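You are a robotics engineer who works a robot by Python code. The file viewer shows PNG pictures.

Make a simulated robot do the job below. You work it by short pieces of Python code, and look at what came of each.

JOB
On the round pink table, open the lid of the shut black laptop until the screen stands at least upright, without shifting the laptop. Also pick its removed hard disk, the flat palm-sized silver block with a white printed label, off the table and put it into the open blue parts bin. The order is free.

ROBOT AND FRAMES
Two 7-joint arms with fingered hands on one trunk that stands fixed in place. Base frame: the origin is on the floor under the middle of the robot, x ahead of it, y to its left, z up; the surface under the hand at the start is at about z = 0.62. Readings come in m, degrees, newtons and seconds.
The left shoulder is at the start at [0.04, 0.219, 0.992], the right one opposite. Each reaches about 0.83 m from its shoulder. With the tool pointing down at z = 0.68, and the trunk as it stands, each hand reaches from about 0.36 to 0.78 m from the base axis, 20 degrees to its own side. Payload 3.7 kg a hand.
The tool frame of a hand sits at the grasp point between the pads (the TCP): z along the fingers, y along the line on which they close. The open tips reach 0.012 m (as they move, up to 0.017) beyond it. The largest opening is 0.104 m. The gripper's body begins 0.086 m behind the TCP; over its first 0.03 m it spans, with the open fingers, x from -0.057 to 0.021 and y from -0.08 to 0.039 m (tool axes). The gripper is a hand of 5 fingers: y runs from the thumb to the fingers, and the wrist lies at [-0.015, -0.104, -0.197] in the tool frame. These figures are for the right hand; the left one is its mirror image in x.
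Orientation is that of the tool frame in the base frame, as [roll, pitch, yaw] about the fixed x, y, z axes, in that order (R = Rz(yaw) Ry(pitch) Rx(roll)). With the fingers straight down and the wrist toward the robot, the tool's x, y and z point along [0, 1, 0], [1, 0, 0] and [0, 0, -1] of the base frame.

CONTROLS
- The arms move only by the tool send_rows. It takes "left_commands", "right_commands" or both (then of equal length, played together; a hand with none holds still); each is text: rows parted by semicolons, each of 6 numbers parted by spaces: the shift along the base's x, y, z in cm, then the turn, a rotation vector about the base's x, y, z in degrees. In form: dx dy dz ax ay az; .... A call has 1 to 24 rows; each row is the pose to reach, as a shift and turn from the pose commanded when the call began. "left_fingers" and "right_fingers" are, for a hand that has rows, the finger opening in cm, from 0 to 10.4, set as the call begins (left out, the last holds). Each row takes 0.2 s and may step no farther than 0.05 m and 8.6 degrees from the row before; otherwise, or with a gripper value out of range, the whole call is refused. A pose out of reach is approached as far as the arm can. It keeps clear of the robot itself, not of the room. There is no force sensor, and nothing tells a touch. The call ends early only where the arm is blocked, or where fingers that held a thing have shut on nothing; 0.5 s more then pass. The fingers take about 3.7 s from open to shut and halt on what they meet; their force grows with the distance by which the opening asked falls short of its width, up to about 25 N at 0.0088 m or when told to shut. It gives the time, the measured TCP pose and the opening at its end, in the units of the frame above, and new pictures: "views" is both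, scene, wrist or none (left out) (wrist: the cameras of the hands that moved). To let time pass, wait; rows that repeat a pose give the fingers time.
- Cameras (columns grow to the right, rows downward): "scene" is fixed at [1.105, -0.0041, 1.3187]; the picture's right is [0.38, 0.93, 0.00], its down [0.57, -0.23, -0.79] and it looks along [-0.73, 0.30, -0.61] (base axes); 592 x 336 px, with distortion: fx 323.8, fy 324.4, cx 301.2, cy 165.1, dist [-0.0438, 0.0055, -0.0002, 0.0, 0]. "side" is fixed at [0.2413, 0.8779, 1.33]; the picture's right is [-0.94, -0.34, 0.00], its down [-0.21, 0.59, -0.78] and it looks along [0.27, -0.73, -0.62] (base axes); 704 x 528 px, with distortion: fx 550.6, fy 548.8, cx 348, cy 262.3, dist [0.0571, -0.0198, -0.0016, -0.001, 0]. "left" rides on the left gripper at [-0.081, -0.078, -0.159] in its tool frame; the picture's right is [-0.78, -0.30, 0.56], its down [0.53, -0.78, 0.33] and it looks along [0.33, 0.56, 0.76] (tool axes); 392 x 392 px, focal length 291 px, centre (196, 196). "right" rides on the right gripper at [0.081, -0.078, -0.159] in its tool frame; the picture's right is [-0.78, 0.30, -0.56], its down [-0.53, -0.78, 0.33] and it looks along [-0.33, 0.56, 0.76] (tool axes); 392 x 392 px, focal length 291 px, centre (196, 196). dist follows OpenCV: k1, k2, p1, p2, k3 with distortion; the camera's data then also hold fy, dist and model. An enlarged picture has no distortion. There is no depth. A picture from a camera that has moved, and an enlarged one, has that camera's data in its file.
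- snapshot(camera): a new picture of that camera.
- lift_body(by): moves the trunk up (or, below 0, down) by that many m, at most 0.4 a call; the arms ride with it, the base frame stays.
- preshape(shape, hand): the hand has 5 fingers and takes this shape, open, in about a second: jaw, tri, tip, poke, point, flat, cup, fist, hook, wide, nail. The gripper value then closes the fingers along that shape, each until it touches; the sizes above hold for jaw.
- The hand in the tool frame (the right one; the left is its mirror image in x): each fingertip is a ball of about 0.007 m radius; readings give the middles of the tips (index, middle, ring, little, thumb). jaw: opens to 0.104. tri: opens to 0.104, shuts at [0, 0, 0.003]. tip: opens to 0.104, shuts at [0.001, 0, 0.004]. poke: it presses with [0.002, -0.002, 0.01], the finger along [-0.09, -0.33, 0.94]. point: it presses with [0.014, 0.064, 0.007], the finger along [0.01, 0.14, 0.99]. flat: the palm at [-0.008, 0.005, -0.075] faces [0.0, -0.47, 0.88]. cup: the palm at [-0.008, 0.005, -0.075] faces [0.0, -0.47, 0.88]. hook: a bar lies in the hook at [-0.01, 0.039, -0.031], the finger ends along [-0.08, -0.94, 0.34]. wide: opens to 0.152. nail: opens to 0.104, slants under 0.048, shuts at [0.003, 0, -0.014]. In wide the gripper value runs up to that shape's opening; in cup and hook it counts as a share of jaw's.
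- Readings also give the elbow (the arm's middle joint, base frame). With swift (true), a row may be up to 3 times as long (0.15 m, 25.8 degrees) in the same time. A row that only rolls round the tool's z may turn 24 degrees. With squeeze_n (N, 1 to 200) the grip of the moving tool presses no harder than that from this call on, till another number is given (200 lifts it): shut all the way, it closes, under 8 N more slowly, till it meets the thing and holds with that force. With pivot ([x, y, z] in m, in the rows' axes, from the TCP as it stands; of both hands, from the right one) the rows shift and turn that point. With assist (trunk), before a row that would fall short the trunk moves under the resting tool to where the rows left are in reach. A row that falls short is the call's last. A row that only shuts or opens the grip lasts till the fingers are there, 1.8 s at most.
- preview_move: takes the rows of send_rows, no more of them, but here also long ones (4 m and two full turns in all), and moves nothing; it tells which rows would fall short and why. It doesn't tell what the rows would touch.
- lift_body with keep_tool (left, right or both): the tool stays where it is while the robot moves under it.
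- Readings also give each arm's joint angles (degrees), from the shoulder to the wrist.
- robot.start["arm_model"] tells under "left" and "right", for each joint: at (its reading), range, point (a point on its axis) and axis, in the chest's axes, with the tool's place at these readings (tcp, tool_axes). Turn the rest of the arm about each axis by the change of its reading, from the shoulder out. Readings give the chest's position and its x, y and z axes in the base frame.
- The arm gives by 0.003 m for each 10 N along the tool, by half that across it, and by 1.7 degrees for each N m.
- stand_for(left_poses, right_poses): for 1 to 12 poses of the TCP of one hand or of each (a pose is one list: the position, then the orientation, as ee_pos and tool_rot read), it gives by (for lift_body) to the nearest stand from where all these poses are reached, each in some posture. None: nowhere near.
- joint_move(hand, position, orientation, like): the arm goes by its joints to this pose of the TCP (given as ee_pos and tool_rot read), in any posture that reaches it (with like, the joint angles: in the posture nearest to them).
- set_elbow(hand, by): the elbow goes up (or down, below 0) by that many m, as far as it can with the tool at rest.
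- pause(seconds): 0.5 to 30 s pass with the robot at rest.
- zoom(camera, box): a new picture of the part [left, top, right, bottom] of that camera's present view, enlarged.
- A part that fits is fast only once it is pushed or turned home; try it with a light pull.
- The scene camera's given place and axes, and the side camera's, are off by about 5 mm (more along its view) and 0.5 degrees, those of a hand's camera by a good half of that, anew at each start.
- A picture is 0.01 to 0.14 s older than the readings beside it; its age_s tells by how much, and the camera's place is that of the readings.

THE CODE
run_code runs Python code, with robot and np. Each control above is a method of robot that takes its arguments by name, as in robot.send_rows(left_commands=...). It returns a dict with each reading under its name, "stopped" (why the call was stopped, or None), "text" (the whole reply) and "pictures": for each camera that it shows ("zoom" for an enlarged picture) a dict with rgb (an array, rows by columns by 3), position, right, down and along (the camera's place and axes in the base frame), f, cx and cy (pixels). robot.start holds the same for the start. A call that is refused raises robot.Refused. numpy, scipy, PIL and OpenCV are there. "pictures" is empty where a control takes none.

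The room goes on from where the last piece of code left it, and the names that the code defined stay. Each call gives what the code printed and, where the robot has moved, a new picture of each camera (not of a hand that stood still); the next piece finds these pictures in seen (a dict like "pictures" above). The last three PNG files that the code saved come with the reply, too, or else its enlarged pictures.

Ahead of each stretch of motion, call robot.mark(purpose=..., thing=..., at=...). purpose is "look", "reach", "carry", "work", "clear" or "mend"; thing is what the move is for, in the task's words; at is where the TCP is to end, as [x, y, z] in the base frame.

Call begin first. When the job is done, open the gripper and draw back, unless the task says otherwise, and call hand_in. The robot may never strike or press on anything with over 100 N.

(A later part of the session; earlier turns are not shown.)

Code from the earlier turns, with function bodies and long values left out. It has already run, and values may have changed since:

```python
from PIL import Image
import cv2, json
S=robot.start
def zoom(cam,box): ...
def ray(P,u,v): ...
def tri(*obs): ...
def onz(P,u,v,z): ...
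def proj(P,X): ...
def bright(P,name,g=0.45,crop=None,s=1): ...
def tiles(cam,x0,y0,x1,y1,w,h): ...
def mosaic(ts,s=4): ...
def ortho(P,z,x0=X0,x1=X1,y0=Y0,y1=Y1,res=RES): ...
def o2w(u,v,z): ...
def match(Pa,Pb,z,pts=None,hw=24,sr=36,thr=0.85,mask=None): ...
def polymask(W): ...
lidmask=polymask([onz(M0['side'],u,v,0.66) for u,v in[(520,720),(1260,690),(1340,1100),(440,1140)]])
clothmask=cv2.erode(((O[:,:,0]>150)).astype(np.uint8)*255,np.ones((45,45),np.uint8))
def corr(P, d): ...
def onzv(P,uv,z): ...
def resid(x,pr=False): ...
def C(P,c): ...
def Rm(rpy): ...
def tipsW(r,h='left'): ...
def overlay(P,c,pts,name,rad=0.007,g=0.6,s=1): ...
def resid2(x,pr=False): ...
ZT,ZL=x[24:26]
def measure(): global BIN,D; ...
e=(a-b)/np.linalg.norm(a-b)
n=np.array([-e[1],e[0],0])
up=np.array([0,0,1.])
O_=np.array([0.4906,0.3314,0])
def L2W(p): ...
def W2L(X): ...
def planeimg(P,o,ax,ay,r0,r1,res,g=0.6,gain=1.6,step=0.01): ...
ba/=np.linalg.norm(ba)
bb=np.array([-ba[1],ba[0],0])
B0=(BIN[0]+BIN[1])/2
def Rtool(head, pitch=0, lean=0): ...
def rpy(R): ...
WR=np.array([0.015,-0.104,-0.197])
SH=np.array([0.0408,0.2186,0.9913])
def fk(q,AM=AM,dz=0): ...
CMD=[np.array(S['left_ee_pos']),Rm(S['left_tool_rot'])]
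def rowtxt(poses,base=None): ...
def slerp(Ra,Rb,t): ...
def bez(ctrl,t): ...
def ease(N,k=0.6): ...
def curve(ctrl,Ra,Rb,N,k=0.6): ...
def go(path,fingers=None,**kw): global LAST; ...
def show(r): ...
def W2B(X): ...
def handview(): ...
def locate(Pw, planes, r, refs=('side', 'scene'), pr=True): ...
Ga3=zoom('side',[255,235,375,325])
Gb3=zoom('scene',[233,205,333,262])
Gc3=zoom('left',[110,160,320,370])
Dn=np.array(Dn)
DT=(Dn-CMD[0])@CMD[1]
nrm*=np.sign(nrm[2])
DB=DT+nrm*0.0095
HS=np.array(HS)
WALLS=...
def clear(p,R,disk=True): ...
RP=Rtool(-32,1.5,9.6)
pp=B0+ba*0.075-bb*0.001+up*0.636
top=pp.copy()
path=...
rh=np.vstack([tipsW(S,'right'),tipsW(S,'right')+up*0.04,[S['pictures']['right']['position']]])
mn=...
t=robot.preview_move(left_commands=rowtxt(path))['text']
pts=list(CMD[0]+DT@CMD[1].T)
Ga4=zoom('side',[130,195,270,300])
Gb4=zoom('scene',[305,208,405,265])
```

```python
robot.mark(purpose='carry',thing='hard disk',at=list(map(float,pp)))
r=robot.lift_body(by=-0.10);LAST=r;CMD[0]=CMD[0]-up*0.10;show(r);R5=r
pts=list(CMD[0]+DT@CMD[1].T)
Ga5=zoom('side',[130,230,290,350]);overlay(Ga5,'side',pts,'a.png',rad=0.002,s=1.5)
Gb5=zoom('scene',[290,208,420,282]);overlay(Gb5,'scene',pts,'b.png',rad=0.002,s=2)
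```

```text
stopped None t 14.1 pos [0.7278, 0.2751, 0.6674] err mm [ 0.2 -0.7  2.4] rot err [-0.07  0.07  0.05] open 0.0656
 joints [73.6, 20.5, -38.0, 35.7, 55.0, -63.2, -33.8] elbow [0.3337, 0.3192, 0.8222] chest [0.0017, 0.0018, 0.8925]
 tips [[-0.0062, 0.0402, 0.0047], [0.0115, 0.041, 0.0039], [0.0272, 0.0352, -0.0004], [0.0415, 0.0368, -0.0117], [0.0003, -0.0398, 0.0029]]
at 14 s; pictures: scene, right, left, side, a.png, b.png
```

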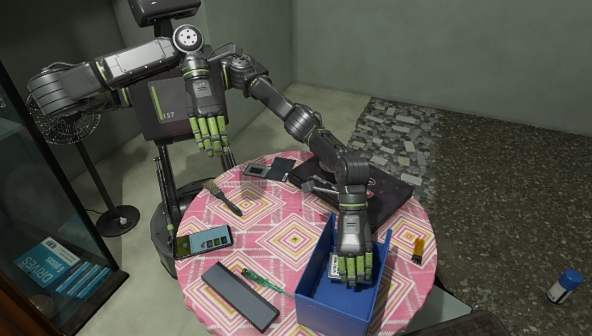

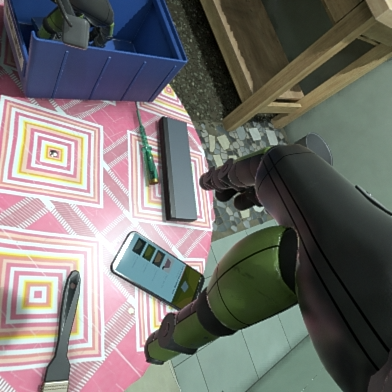

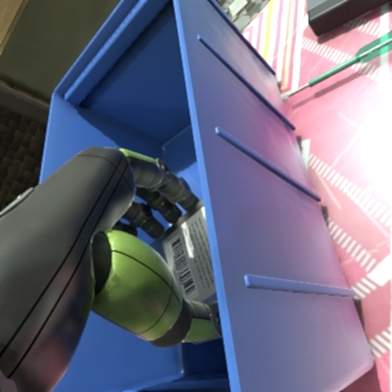

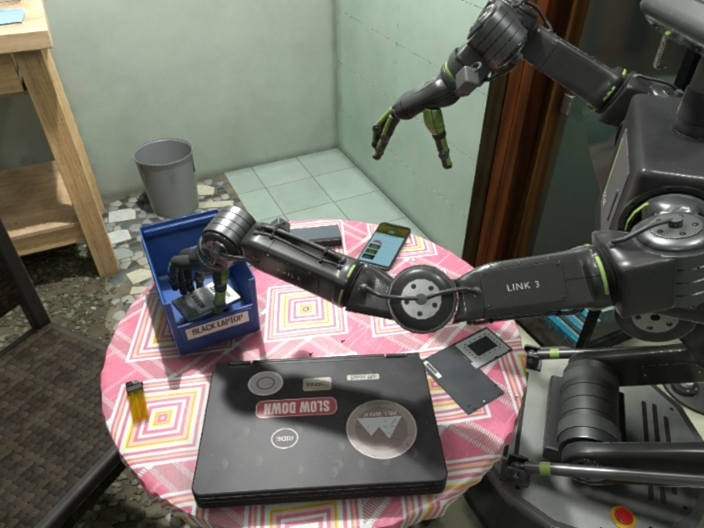

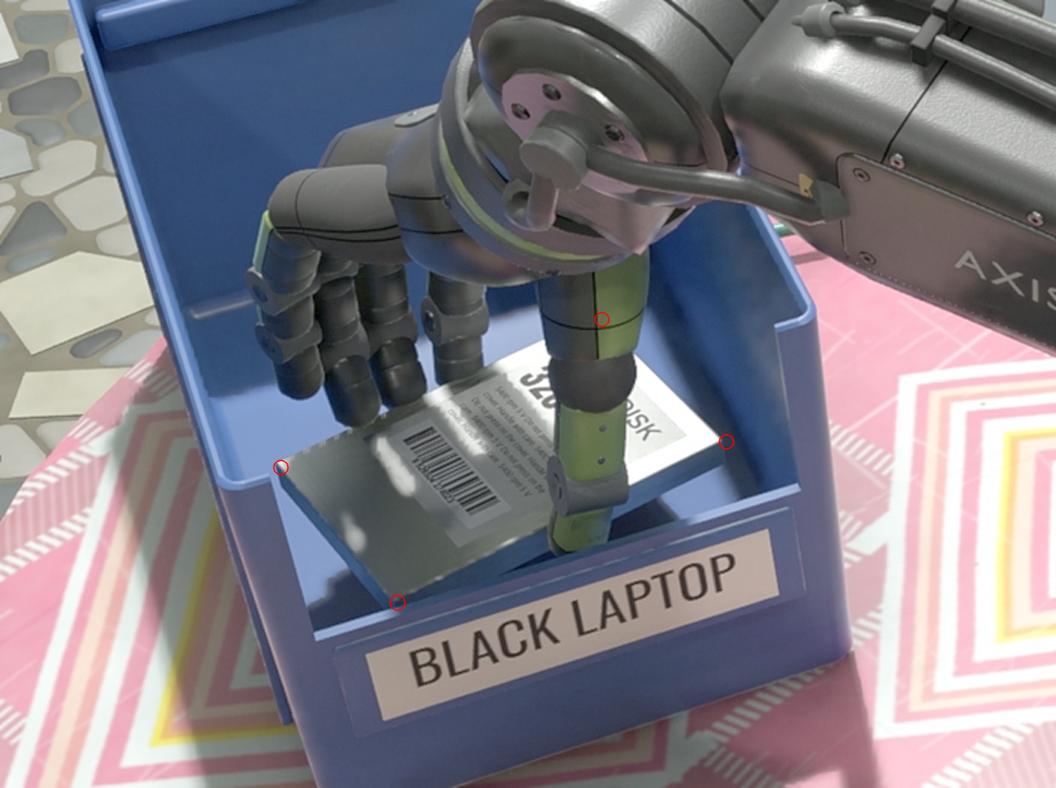

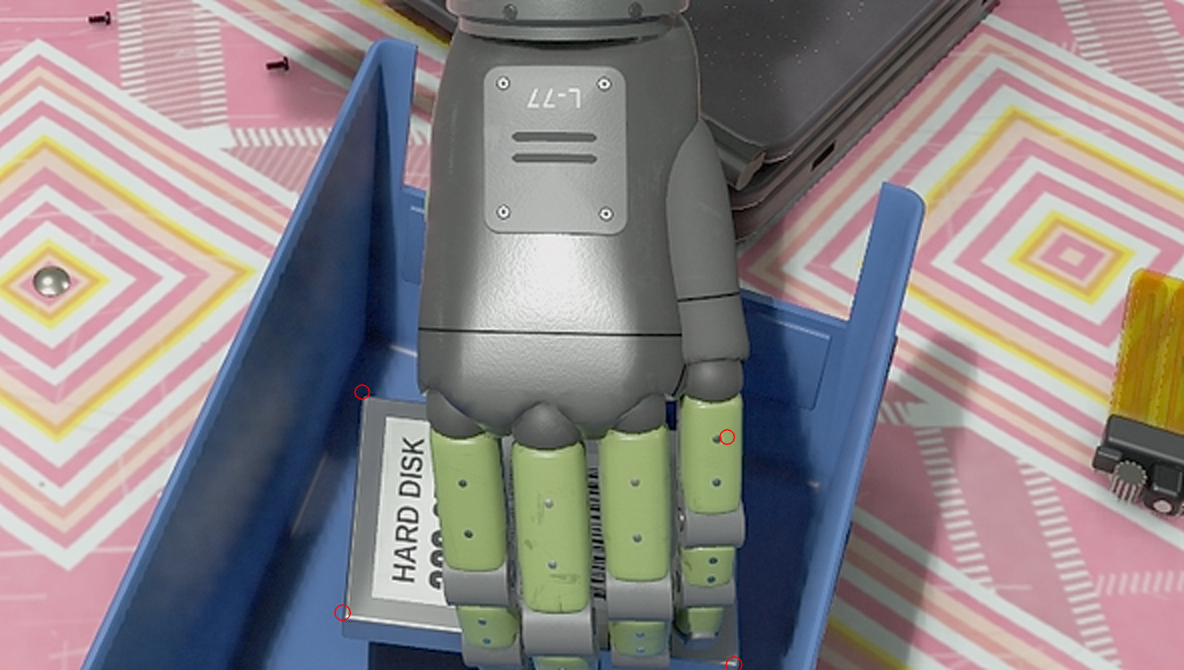

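```python
pp[2]=0.6338
path=curve([CMD[0],pp],RP,RP,5,k=0.8)
t=robot.preview_move(left_commands=rowtxt(path))['text'];print(t)
if 'short' not in t:
    r=go(path)
    if abs(r['left_ee_pos'][2]-pp[2])<0.005:
        robot.mark(purpose='clear',thing='hard disk',at=list(map(float,pp)))
        r=go([(pp,RP)],8.0)
R6=LAST
pts=list(CMD[0]+DT@CMD[1].T)
Ga6=zoom('side',[130,230,290,350]);overlay(Ga6,'side',pts,'a.png',rad=0.002,s=1.5)
Gb6=zoom('scene',[285,215,425,295]);overlay(Gb6,'scene',pts,'b.png',rad=0.002,s=2)
```

```text
every row is in reach
left fingertips at the last pose, as now bent (base frame): [[0.759, 0.249, 0.631], [0.768, 0.263, 0.634], [0.772, 0.28, 0.64], [0.779, 0.289, 0.654], [0.694, 0.296, 0.631]]
stopped None t 15.5 pos [0.7286, 0.2756, 0.6371] err mm [ 1.  -0.2  3.3] rot err [-0.19  0.26 -0.03] open 0.0642
 joints [71.6, 19.5, -37.6, 32.9, 55.1, -59.9, -35.9] elbow [0.3352, 0.314, 0.8111] chest [0.0014, 0.0015, 0.8925]
 tips [[-0.0053, 0.0408, 0.0044], [0.0107, 0.0395, 0.0039], [0.0272, 0.0352, -0.0004], [0.0415, 0.0368, -0.0117], [0.0003, -0.0398, 0.0029]]
stopped None t 16.8 pos [0.7277, 0.2761, 0.6359] err mm [0.1 0.3 2.1] rot err [-0.19  0.26 -0.03] open 0.0818
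 joints [71.4, 19.5, -37.6, 33.2, 55.0, -59.8, -35.8] elbow [0.3302, 0.3148, 0.81] chest [0.0017, 0.0016, 0.8925]
 tips [[-0.0054, 0.0474, 0.0042], [0.0115, 0.0487, 0.0043], [0.0278, 0.0482, -0.0001], [0.0421, 0.0485, -0.0149], [-0.0002, -0.0522, 0.0024]]
at 17 s; pictures: scene, left, side, a.png, b.png
```

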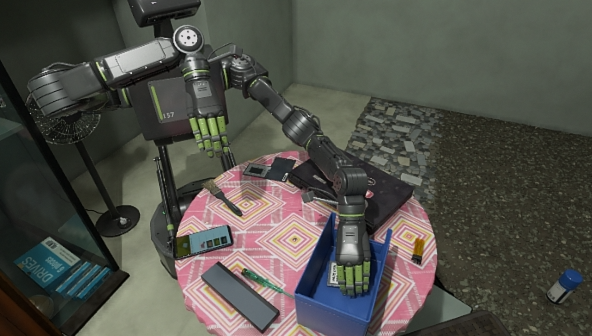

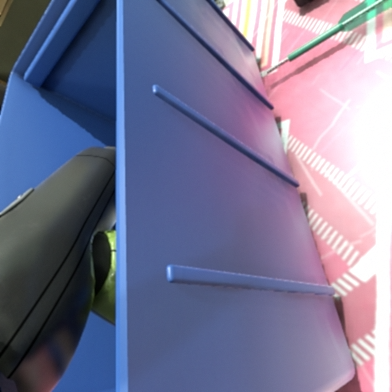

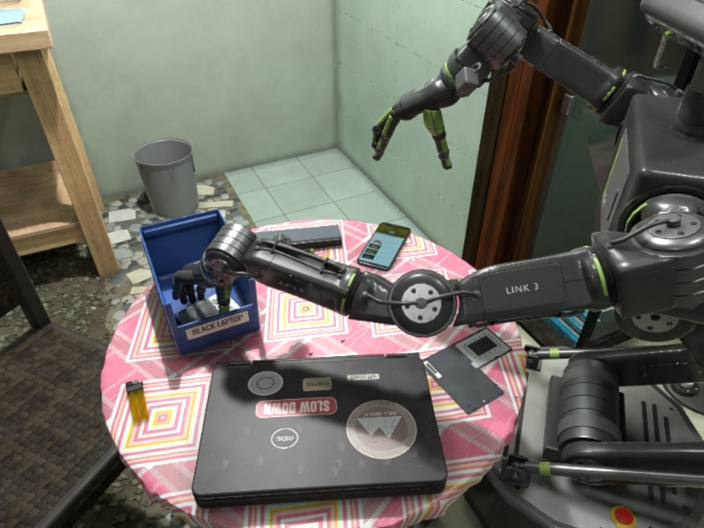

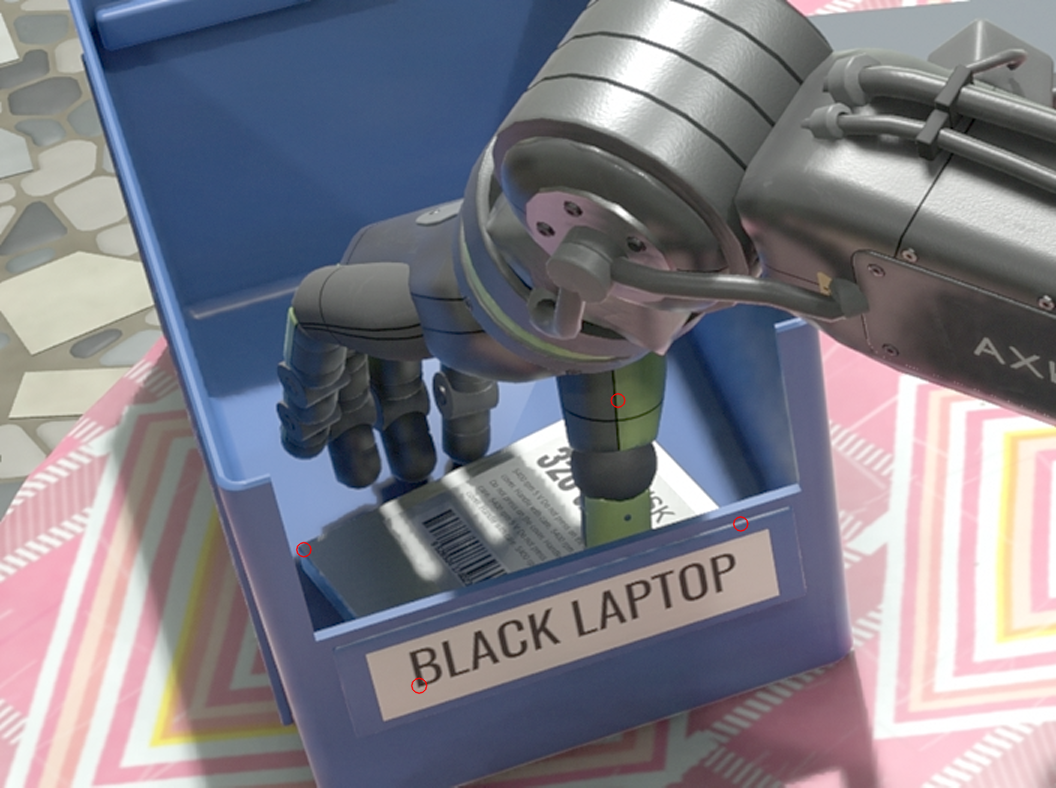

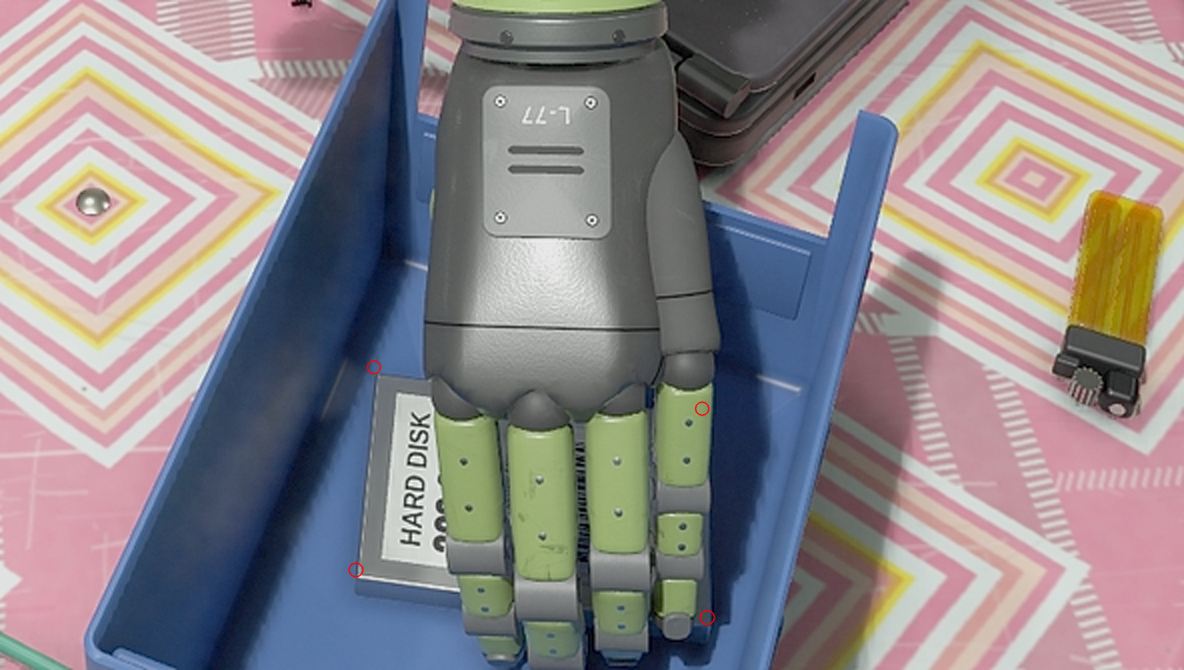

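```python
TH=np.array([0,-0.049,0.0026]);RB=0.0078
HN,HZ=0.004,0.6507;E0=-0.005;HEAD=-50
def lidpt(th,rho,t,e0=E0):
    a=np.radians(th);return L2W([e0,HN+rho*np.cos(a)-t*np.sin(a),HZ+rho*np.sin(a)+t*np.cos(a)])
def thumbpose(X,R):return (X-R@TH,R)
RL=Rtool(HEAD,25,0)
t0=CMD[0]+CMD[1]@TH;t1=L2W([E0,0.224+RB+0.007,0.6505])
ctrl=[t0,t0+up*0.13,t0+up*0.2-ba*0.0,t0+up*0.17-ba*0.10,t1+up*0.12-n*0.05,t1+up*0.07+n*0.03,t1]
tp=curve(ctrl,CMD[1],RL,20)
path=[]
for (X,_),s_ in zip(tp,ease(20)):
    u=np.clip((s_-0.15)/0.8,0,1);u=3*u*u-2*u**3
    path.append(thumbpose(X,slerp(CMD[1],RL,u)))
for (p,R),(X,_) in zip(path,tp):
    q=W2L(p+HS[:,:3]@R.T);dl=(np.linalg.norm(np.maximum(0,np.maximum([-.167,0,0]-q,q-[.167,.224,.657])),axis=1)-HS[:,3]).min()
    print(p,W2L(X),min(x[1] for x in clear(p,R,False)),round(dl*1000))
arc=[thumbpose(lidpt(th,0.222,-0.005),Rtool(HEAD,pt,0)) for th,pt in[(25,42),(50,45),(80,45),(107,45)]]
print(robot.preview_move(left_commands=rowtxt(path+arc))['text'])
```

```text
[0.7276 0.2758 0.6477] [ 0.1686 -0.1036  0.6438] 13 95
[0.7275 0.2759 0.6661] [ 0.1686 -0.1035  0.6623] 13 95
[0.7269 0.2764 0.6887] [ 0.1683 -0.1028  0.6848] 13 98
[0.7251 0.2781 0.7147] [ 0.1672 -0.1005  0.7108] 14 105
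[0.7196 0.2828 0.7431] [ 0.1641 -0.094   0.7391] 23 116
[0.7057 0.2939 0.7697] [ 0.1561 -0.0781  0.7651] 41 124
[0.6822 0.3121 0.7865] [ 0.1425 -0.0517  0.7807] 56 125
[0.6543 0.3331 0.7938] [ 0.1263 -0.0209  0.7864] 65 121
[0.6248 0.355  0.7956] [0.1093 0.0112 0.7862] 62 119
[0.5949 0.3771 0.7942] [0.0922 0.0437 0.7825] 70 115
[0.5651 0.3993 0.7904] [0.0753 0.076  0.7764] 92 110
[0.5361 0.4213 0.7848] [0.0591 0.1075 0.7685] 120 102
[0.5086 0.4429 0.7773] [0.0438 0.138  0.7589] 150 92
[0.4831 0.4635 0.7679] [0.0298 0.1667 0.7477] 180 81
[0.4604 0.4828 0.7563] [0.0176 0.193  0.7348] 208 68
[0.4414 0.4998 0.7422] [0.0074 0.2158 0.7198] 232 53
[0.4273 0.5131 0.7249] [0.0001 0.2334 0.702 ] 251 36
[0.4199 0.5201 0.7051] [-0.0038  0.2427  0.682 ] 261 21
[0.4188 0.5198 0.6868] [-0.0049  0.2429  0.6637] 261 8
[0.4203 0.516  0.6736] [-0.005   0.2388  0.6505] 257 3
every row is in reach
left fingertips at the last pose, as now bent (base frame): [[0.548, 0.22, 0.932], [0.561, 0.23, 0.933], [0.572, 0.244, 0.936], [0.576, 0.261, 0.946], [0.507, 0.278, 0.863]]
at 17 s; pictures: scene, side
```

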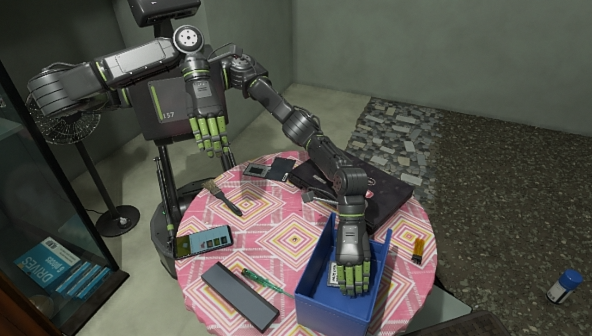

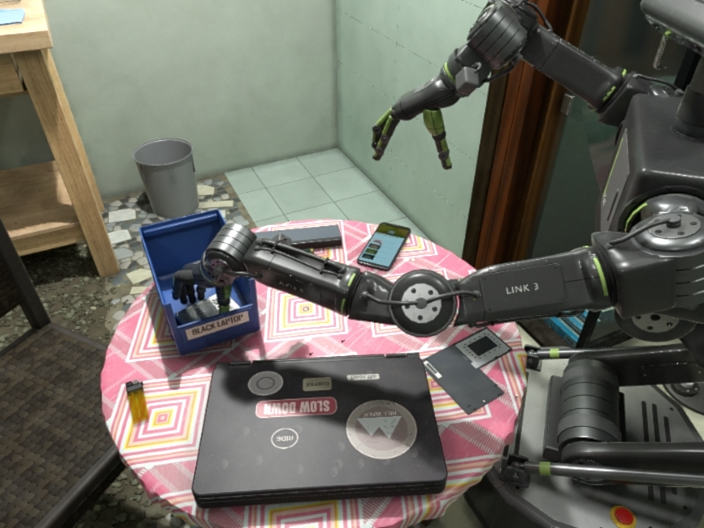

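```python
t1=L2W([E0,0.224+RB+0.008,0.6505])
ctrl=[t0,t0+up*0.13,t0+up*0.18,t0+up*0.15-ba*0.10,t1+up*0.11-n*0.05,t1+up*0.07+n*0.03,t1]
tp=curve(ctrl,CMD[1],RL,21,k=0.75)
path=[]
for (X,_),s_ in zip(tp,ease(21,0.75)):
    u=np.clip((s_-0.15)/0.8,0,1);u=3*u*u-2*u**3
    path.append(thumbpose(X,slerp(CMD[1],RL,u)))
mn=min(min(x[1] for x in clear(p,R,False)) for p,R in path)
t=robot.preview_move(left_commands=rowtxt(path))['text'];print(mn,t)
if 'short' not in t and mn>=12:
    robot.mark(purpose='reach',thing='laptop lid',at=list(map(float,path[-1][0])))
    r=go(path);R7=r
    print(W2L(tipsW(r)))
    Ga7=zoom('side',[255,438,375,528]);overlay(Ga7,'side',tipsW(r),'a.png',rad=RB,s=1.5)
    Gb7=zoom('scene',[325,135,425,192]);overlay(Gb7,'scene',tipsW(r),'b.png',rad=RB,s=2)
    Gc7=zoom('left',[150,240,290,380]);overlay(Gc7,'left',tipsW(r),'c.png',rad=RB,s=2.5)
```

```text
13 every row is in reach
left fingertips at the last pose, as now bent (base frame): [[0.444, 0.478, 0.691], [0.457, 0.488, 0.691], [0.469, 0.5, 0.695], [0.476, 0.514, 0.708], [0.39, 0.551, 0.65]]
stopped None t 21.4 pos [0.42, 0.5151, 0.675] err mm [ 0.1 -1.8  1.4] rot err [-0.12  0.29 -0.  ] open 0.0779
 joints [9.2, 60.1, 23.5, 68.4, 109.3, -90.3, -71.9] elbow [0.0826, 0.4943, 0.7444] chest [-0.0003, 0.0015, 0.892]
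 tips [[-0.0054, 0.0474, 0.0042], [0.0115, 0.0487, 0.0043], [0.0278, 0.0482, -0.0001], [0.0421, 0.0485, -0.0149], [-0.0002, -0.0476, 0.0029]]
[[ 0.0149  0.1523  0.6912]
 [ 0.0314  0.1561  0.6915]
 [ 0.0464  0.163   0.6952]
 [ 0.0584  0.1729  0.7087]
 [-0.0056  0.2367  0.6523]]
at 21 s; pictures: scene, left, side, a.png, b.png, c.png
```

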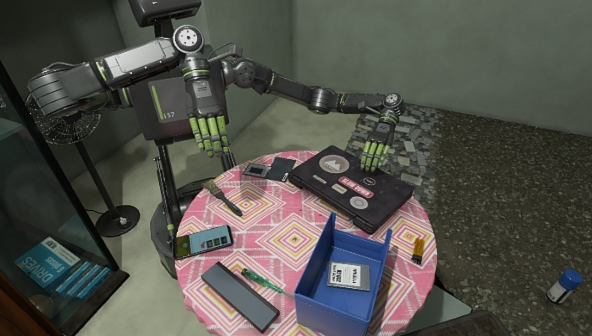

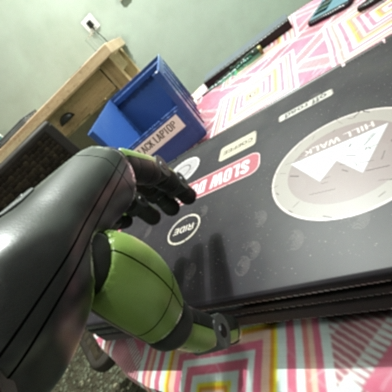

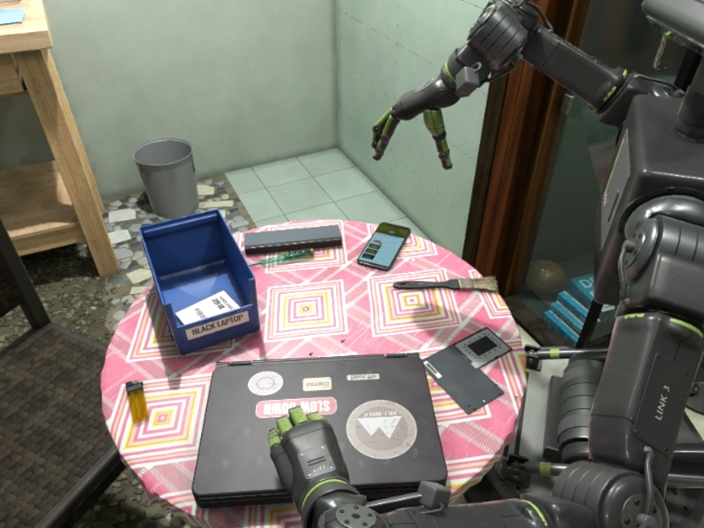

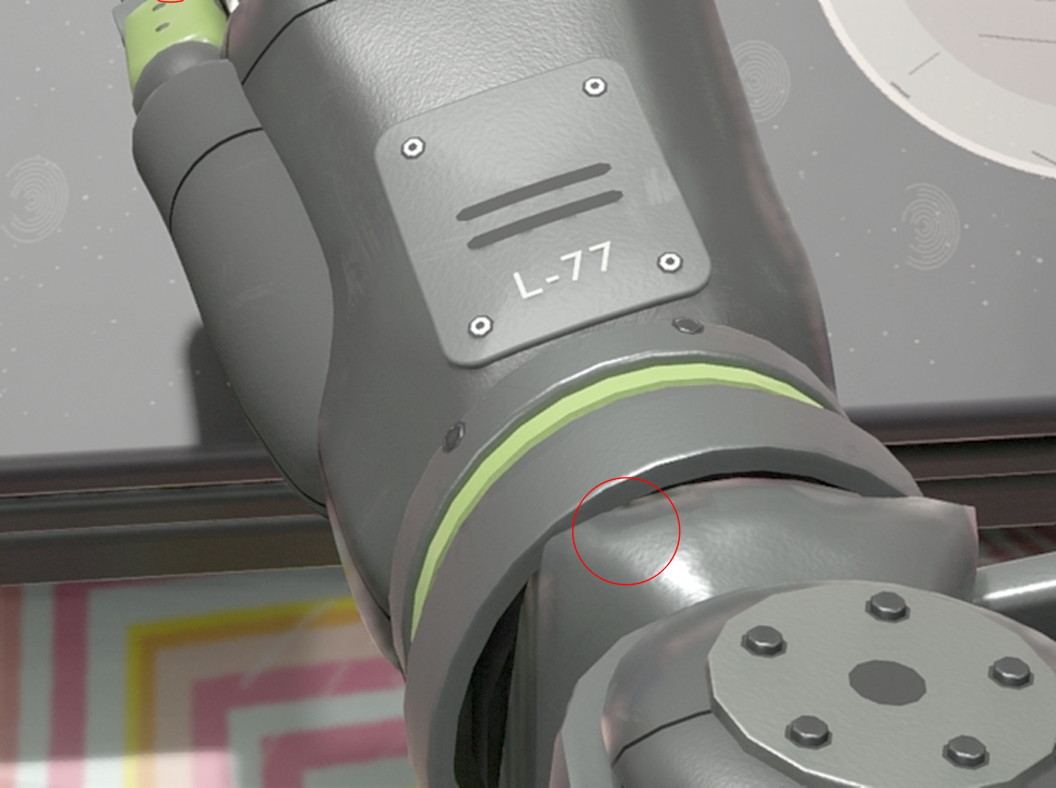

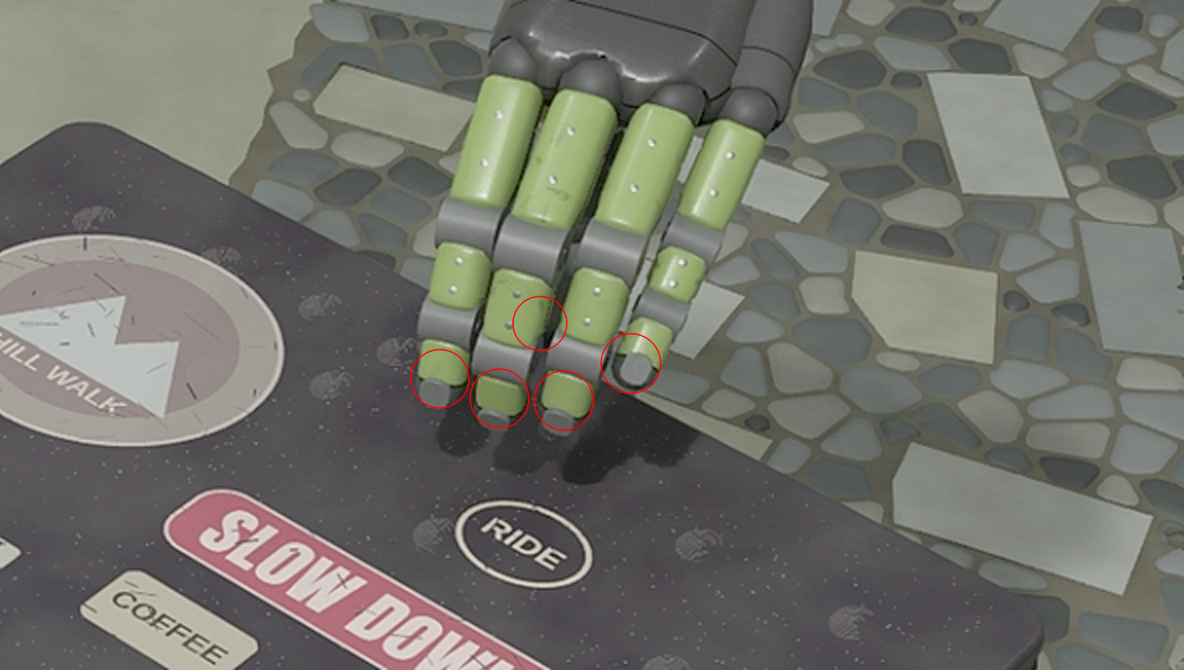

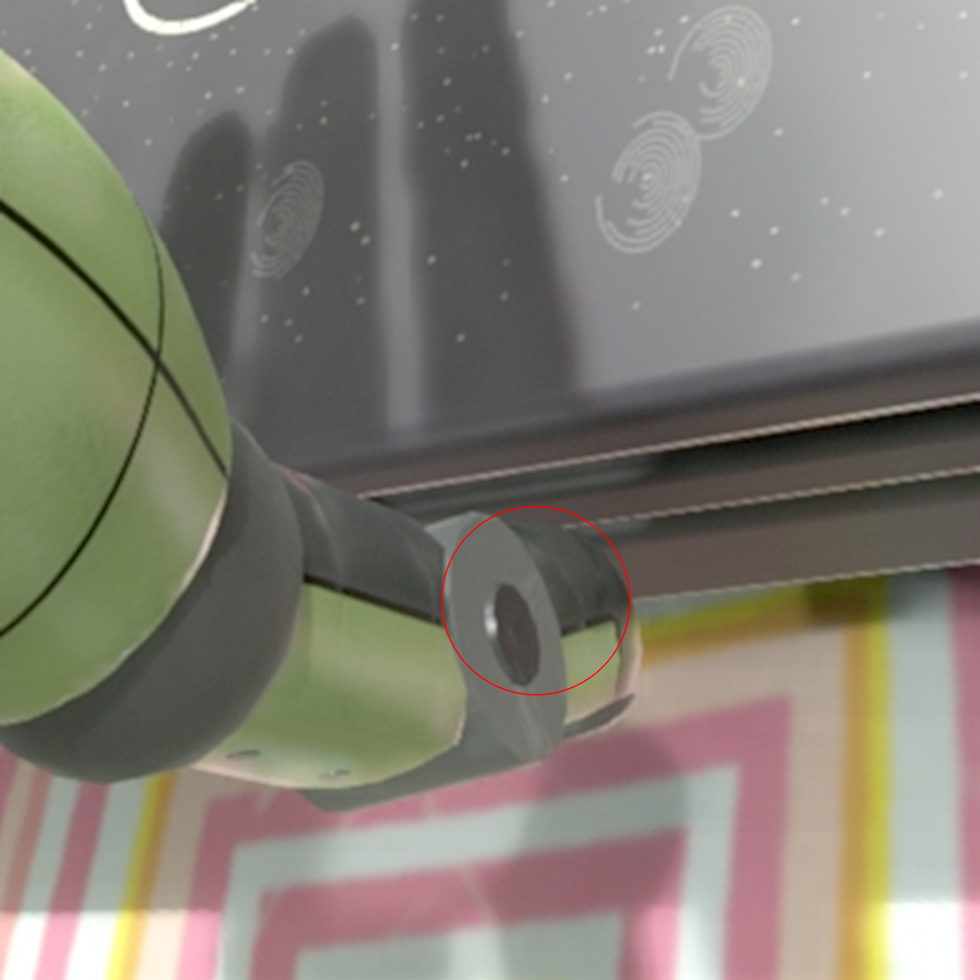

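```python
W7=handview()
p,R,Q7,d7=locate(W7,[(ZT,clothmask),(ZL,lidmask)],R7)
print(W2L(p+np.array(R7['left_fingertips'])@R.T))
Gq=corr(C(Gc7,'left'),d7)
o,d=ray(Gq,540/2.5,618/2.5)
dist=np.linalg.norm(tipsW(R7)[4]-C(Gc7,'left')['position']);print(dist,W2L(o+d*dist),'r',100/2.5/Gq['f']*dist*(d@Gq['along']),W2L(o+d)-W2L(o))
Gd7=zoom('left',[115,155,215,255])
overlay(Gd7,'left',tipsW(R7),'a.png',rad=0.007,s=2.5)
Ge7=zoom('scene',[345,145,405,179]);overlay(Ge7,'scene',p+np.array(R7['left_fingertips'])@R.T,'b.png',rad=0.007,s=2)
Gf7=zoom('left',[290,250,392,352])
Image.fromarray(planeimg(corr(C(Gf7,'left'),d7),O_+n*0.224,e,up,(-0.10,-0.03),(0.615,0.665),0.00008,step=0.005,gain=2.5)).save('c.png')
```

```text
n 165 med px 0.11 tcp [0.4199 0.5152 0.6739] vs read [-0.1  0.1 -1.1] vs cmd [-0.1 -1.7  0.3] rot vs read [-0.04  0.02  0.18]
[[ 0.015   0.1525  0.6901]
 [ 0.0315  0.1563  0.6904]
 [ 0.0464  0.1633  0.6941]
 [ 0.0584  0.1732  0.7076]
 [-0.0058  0.2368  0.6512]]
0.18559654384096136 [-0.0059  0.2379  0.6505] r 0.008250379613924889 [ 0.5688 -0.3633 -0.7379]
at 21 s; pictures: a.png, b.png, c.png
```

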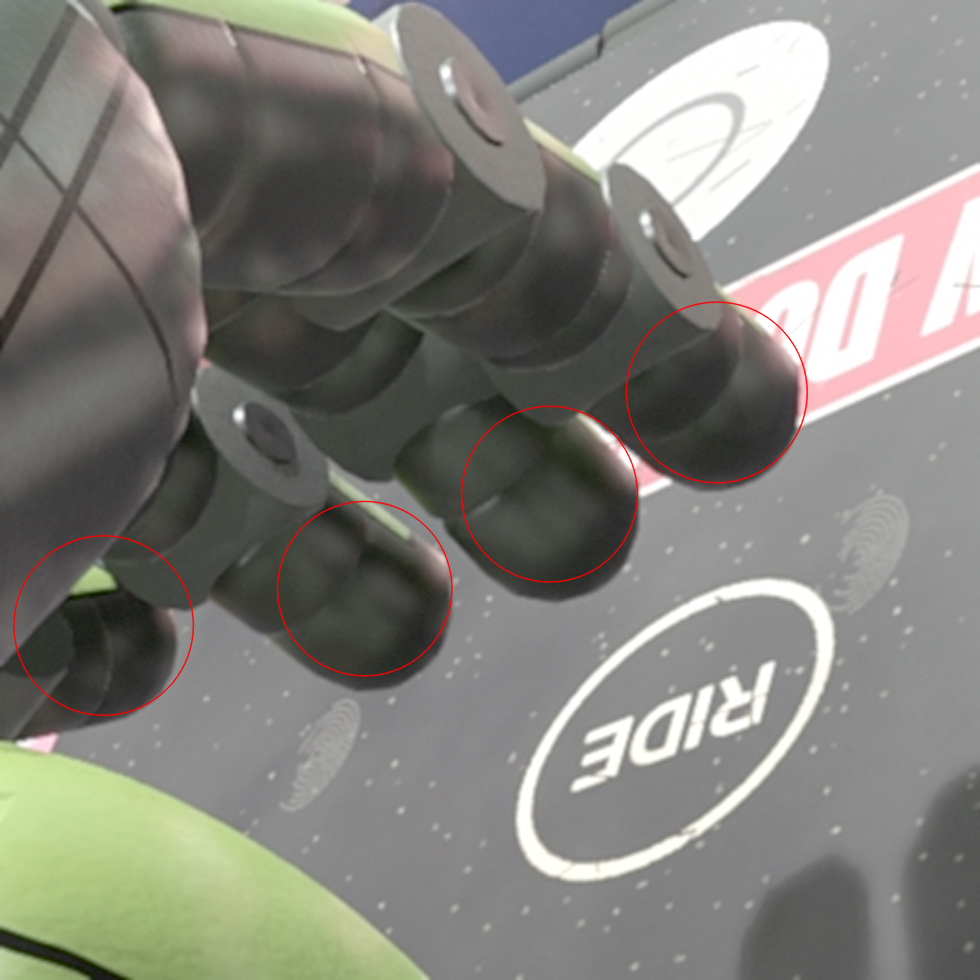

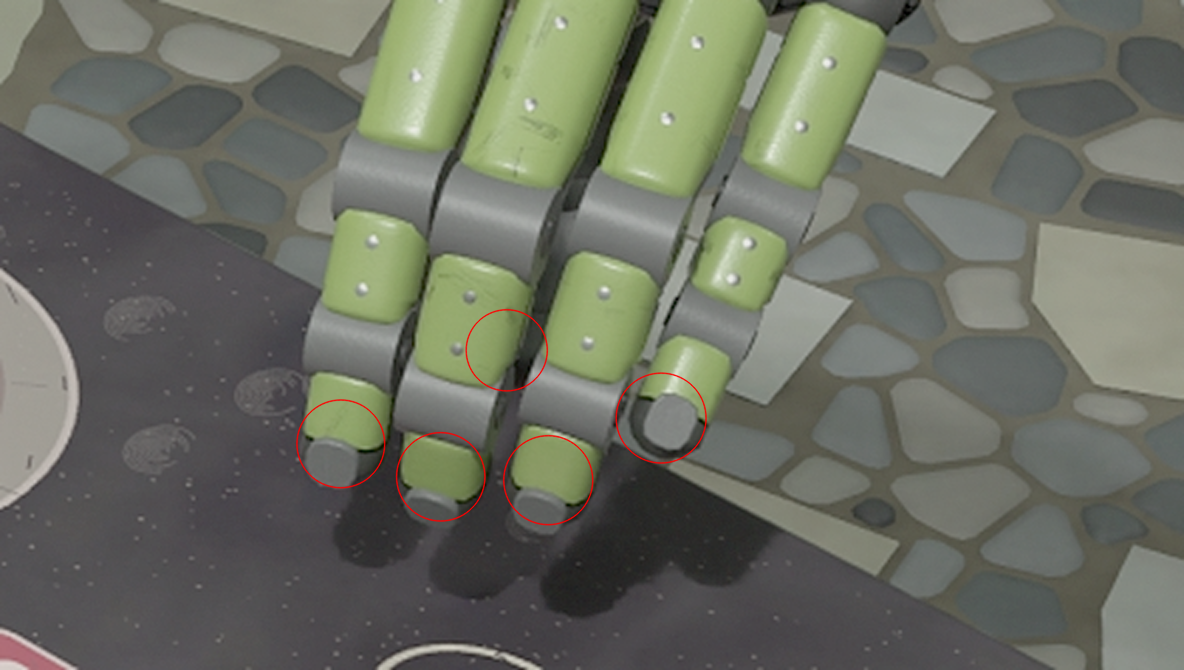

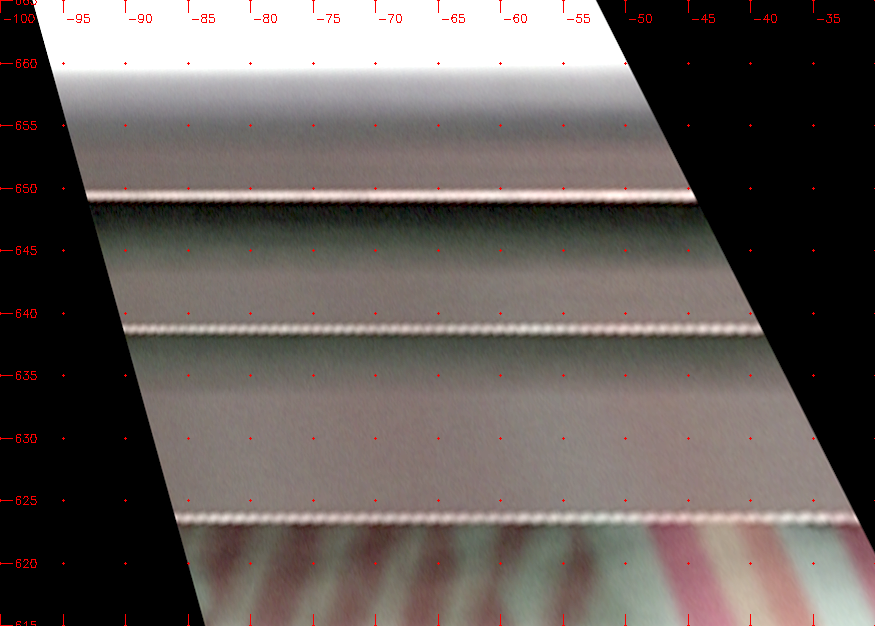

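```python
ball=L2W([-0.0058,0.2378,0.6507]);TH=np.array([0,-0.0482,0.0029]);OFF=ball-(CMD[0]+CMD[1]@TH);print(OFF)
RB=0.008;RHO=0.2197;TE=-0.0022;T0=0.0012   # lid's lower front edge in the lid frame; ball starts T0 above it
def pitch_of(th):return 25+20*np.sin(np.pi/2*min(th/32,1))
def arcpose(th,press):
    al=np.radians(th+pitch_of(th)-25);a0=T0/RB
    if al<a0:rho,t=RHO+RB,TE+T0-RB*al
    else:
        ph=al-a0
        rho,t=(RHO+RB*np.cos(ph),TE-RB*np.sin(ph)) if ph<np.pi/2 else (RHO-RB*(ph-np.pi/2),TE-RB)
    return thumbpose(lidpt(th,rho-press,t,-0.0058)-OFF,Rtool(HEAD,pitch_of(th),0))
REF={'s':zoom('scene',[335,180,435,237]),'a':zoom('side',[180,440,300,528]),'h':zoom('side',[200,330,440,400])}
path=[arcpose(0,-0.002),arcpose(0,0.0015),arcpose(0,0.0035),arcpose(0,0.0047),arcpose(0.6,0.0047),arcpose(1.6,0.0047),arcpose(3,0.0047),arcpose(4.5,0.0047)]
robot.mark(purpose='work',thing='laptop lid',at=list(map(float,arcpose(106,0.004)[0])))
r=go(path);R8=r
print(W2L(tipsW(r))[4],W2L(CMD[0]+CMD[1]@TH+OFF))
Ga8=zoom('side',[180,440,300,528]);Gb8=zoom('scene',[335,180,435,237]);Gc8=zoom('left',[150,240,290,380])
Image.fromarray(np.hstack([REF['a']['rgb'],Ga8['rgb']])).save('a.png');Image.fromarray(np.hstack([REF['s']['rgb'],Gb8['rgb']])).save('b.png');overlay(Gc8,'left',[],'c.png',s=2.5)
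```

```text
[-0.0005 -0.0015  0.0001]
stopped None t 23.5 pos [0.423, 0.5066, 0.6923] err mm [-0.2 -1.4  0.3] rot err [-0.21  0.22 -0.2 ] open 0.078
 joints [8.4, 59.5, 25.4, 69.7, 112.7, -89.7, -71.1] elbow [0.0822, 0.4979, 0.7439] chest [0.0009, 0.0022, 0.891]
 tips [[-0.0054, 0.0474, 0.0042], [0.0115, 0.0487, 0.0043], [0.0278, 0.0482, -0.0001], [0.0421, 0.0485, -0.0149], [-0.0009, -0.0449, 0.0026]]
[-0.0055  0.2236  0.668 ] [-0.0058  0.2265  0.666 ]
at 23 s; pictures: scene, left, side, a.png, b.png, c.png
```

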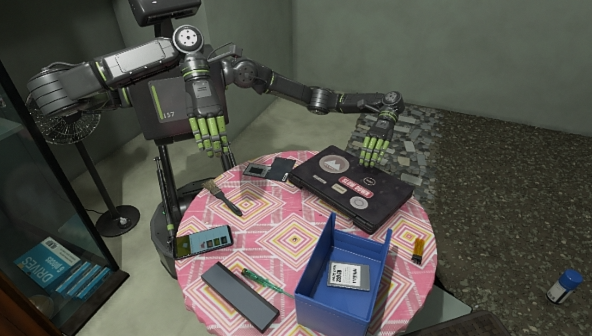

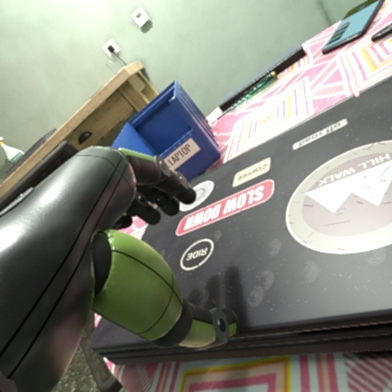

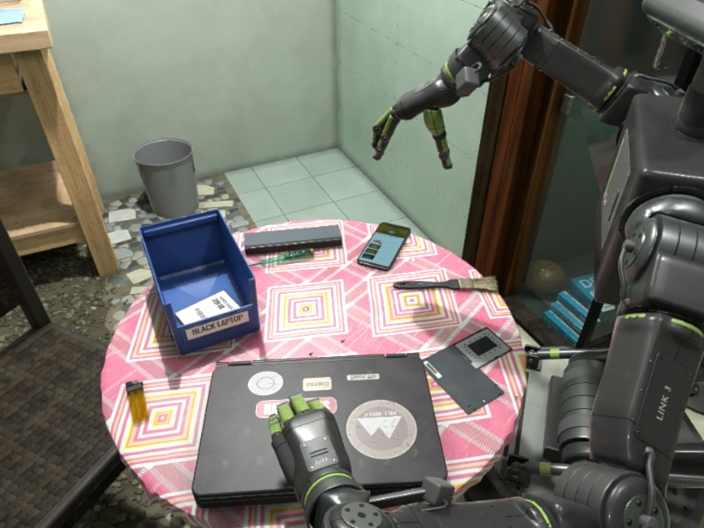

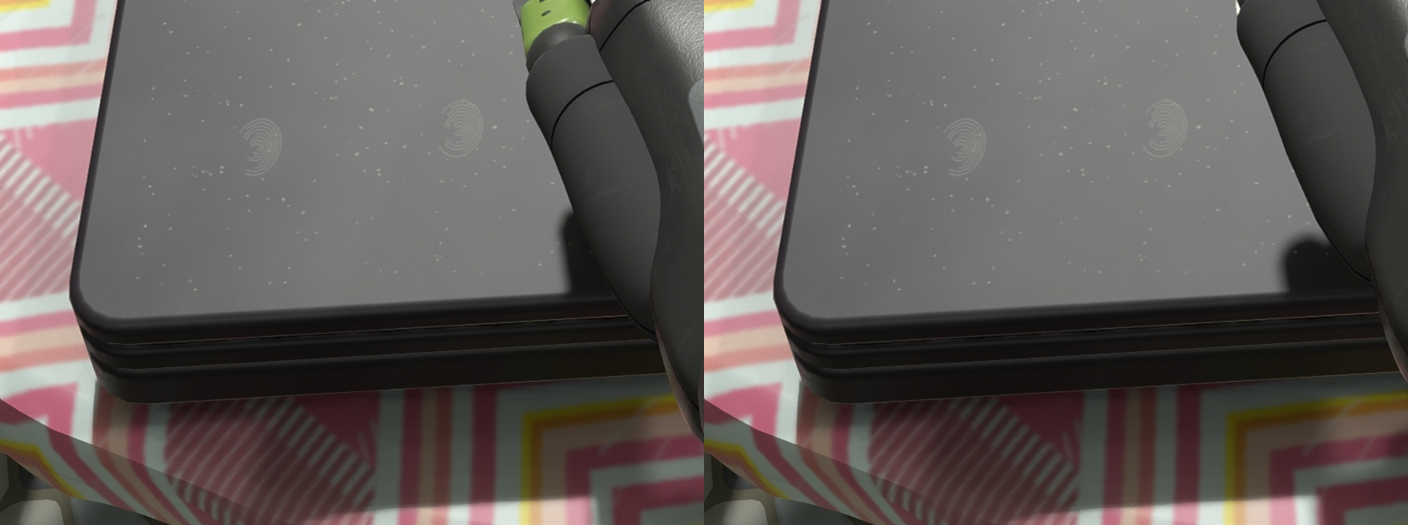

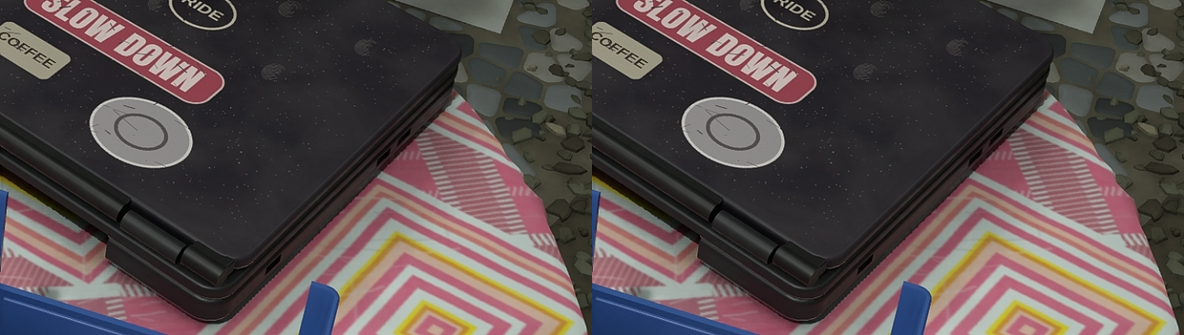

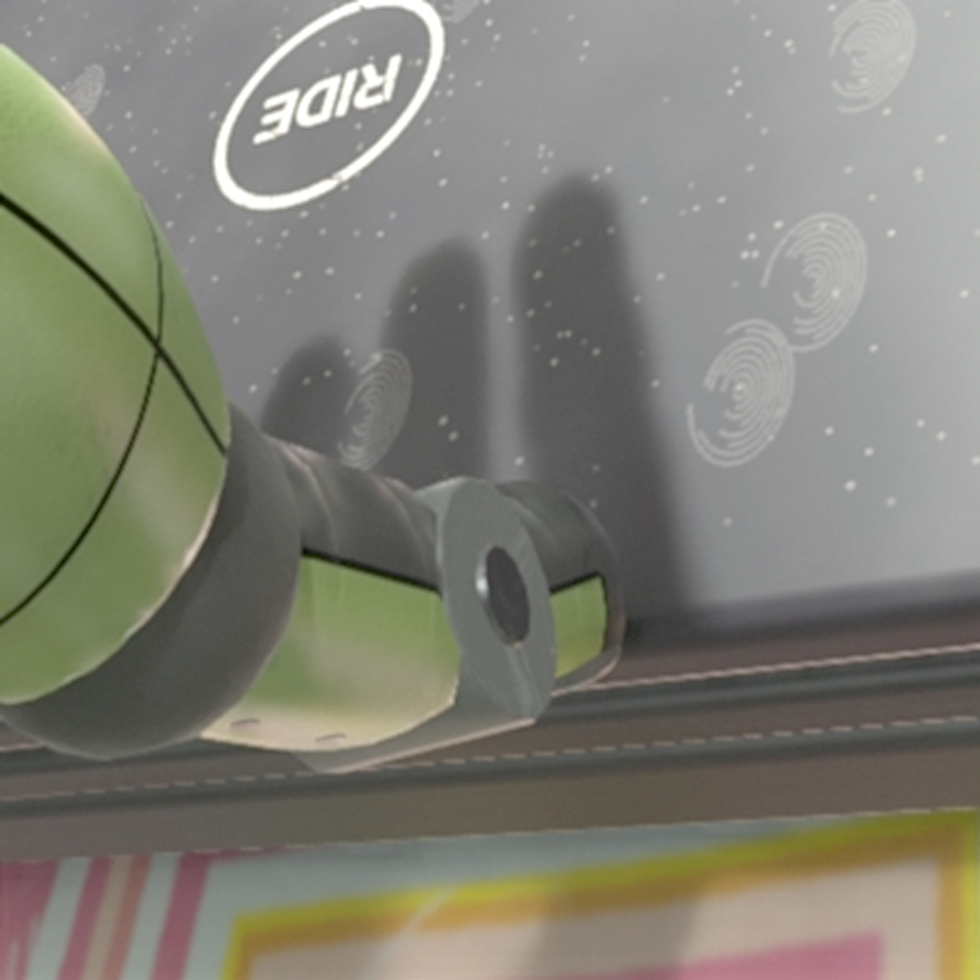

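```python
def bp(nn,z,pitch=25,e0=-0.0058):return thumbpose(L2W([e0,nn,z])-OFF,Rtool(HEAD,pitch,0))
path=[bp(0.235,0.664,28),bp(0.239,0.657,26.5),bp(0.238,0.651),bp(0.2325,0.650),bp(0.2275,0.6507),bp(0.2237,0.6515)]
robot.mark(purpose='mend',thing='laptop lid',at=list(map(float,path[-1][0])))
r=go(path);R9=r
def check(r,loc=True):
    global Ga8,Gb8,Gc8
    print('thumb read',W2L(tipsW(r))[4],'asked',W2L(CMD[0]+CMD[1]@TH+OFF))
    if loc:
        p,R,Q,d=locate(handview(),[(ZT,clothmask),(ZL,lidmask)],r);print('thumb by camera',W2L(p+np.array(r['left_fingertips'])@R.T)[4],'tcp vs cmd (e,n,z)',(W2L(p)-W2L(CMD[0]))*1000)
    Ga8=zoom('side',[180,440,300,528]);Gb8=zoom('scene',[335,180,435,237]);Gc8=zoom('left',[150,250,290,390])
    Image.fromarray(np.hstack([REF['a']['rgb'],Ga8['rgb']])).save('a.png');Image.fromarray(np.hstack([REF['s']['rgb'],Gb8['rgb']])).save('b.png');overlay(Gc8,'left',[],'c.png',s=2.5)
    A=REF['a']['rgb'][90:260,120:340,1].astype(np.float32);B=Ga8['rgb'][90:260,120:340,1].astype(np.float32)
    print('lid shift px (0.24 mm each)',cv2.phaseCorrelate(A-A.mean(),B-B.mean(),cv2.createHanningWindow(A.shape[::-1],cv2.CV_32F)))
check(r)
```

```text
stopped None t 25.2 pos [0.4242, 0.504, 0.6755] err mm [-1.3  0.1  1.1] rot err [-0.13  0.15 -0.3 ] open 0.0806
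 joints [8.3, 59.7, 23.0, 71.3, 109.5, -88.4, -70.4] elbow [0.0797, 0.4983, 0.7442] chest [0.0008, 0.0027, 0.8909]
 tips [[-0.0054, 0.0474, 0.0042], [0.0115, 0.0487, 0.0043], [0.0278, 0.0482, -0.0001], [0.0421, 0.0485, -0.0149], [0.0008, -0.0516, 0.002]]
thumb read [-0.006   0.229   0.6519] asked [-0.0058  0.2237  0.6515]
n 154 med px 0.11 tcp [0.4251 0.5045 0.6746] vs read [ 0.9  0.5 -0.9] vs cmd [-0.3  0.5  0.2] rot vs read [ 0.12 -0.01  0.1 ]
thumb by camera [-0.005   0.2291  0.651 ] tcp vs cmd (e,n,z) [-0.0908  0.6209  0.2219]
lid shift px (0.24 mm each) ((0.5066565853379927, -0.04824906194453149), 0.8398445702070071)
at 25 s; pictures: scene, left, side, a.png, b.png, c.png
```

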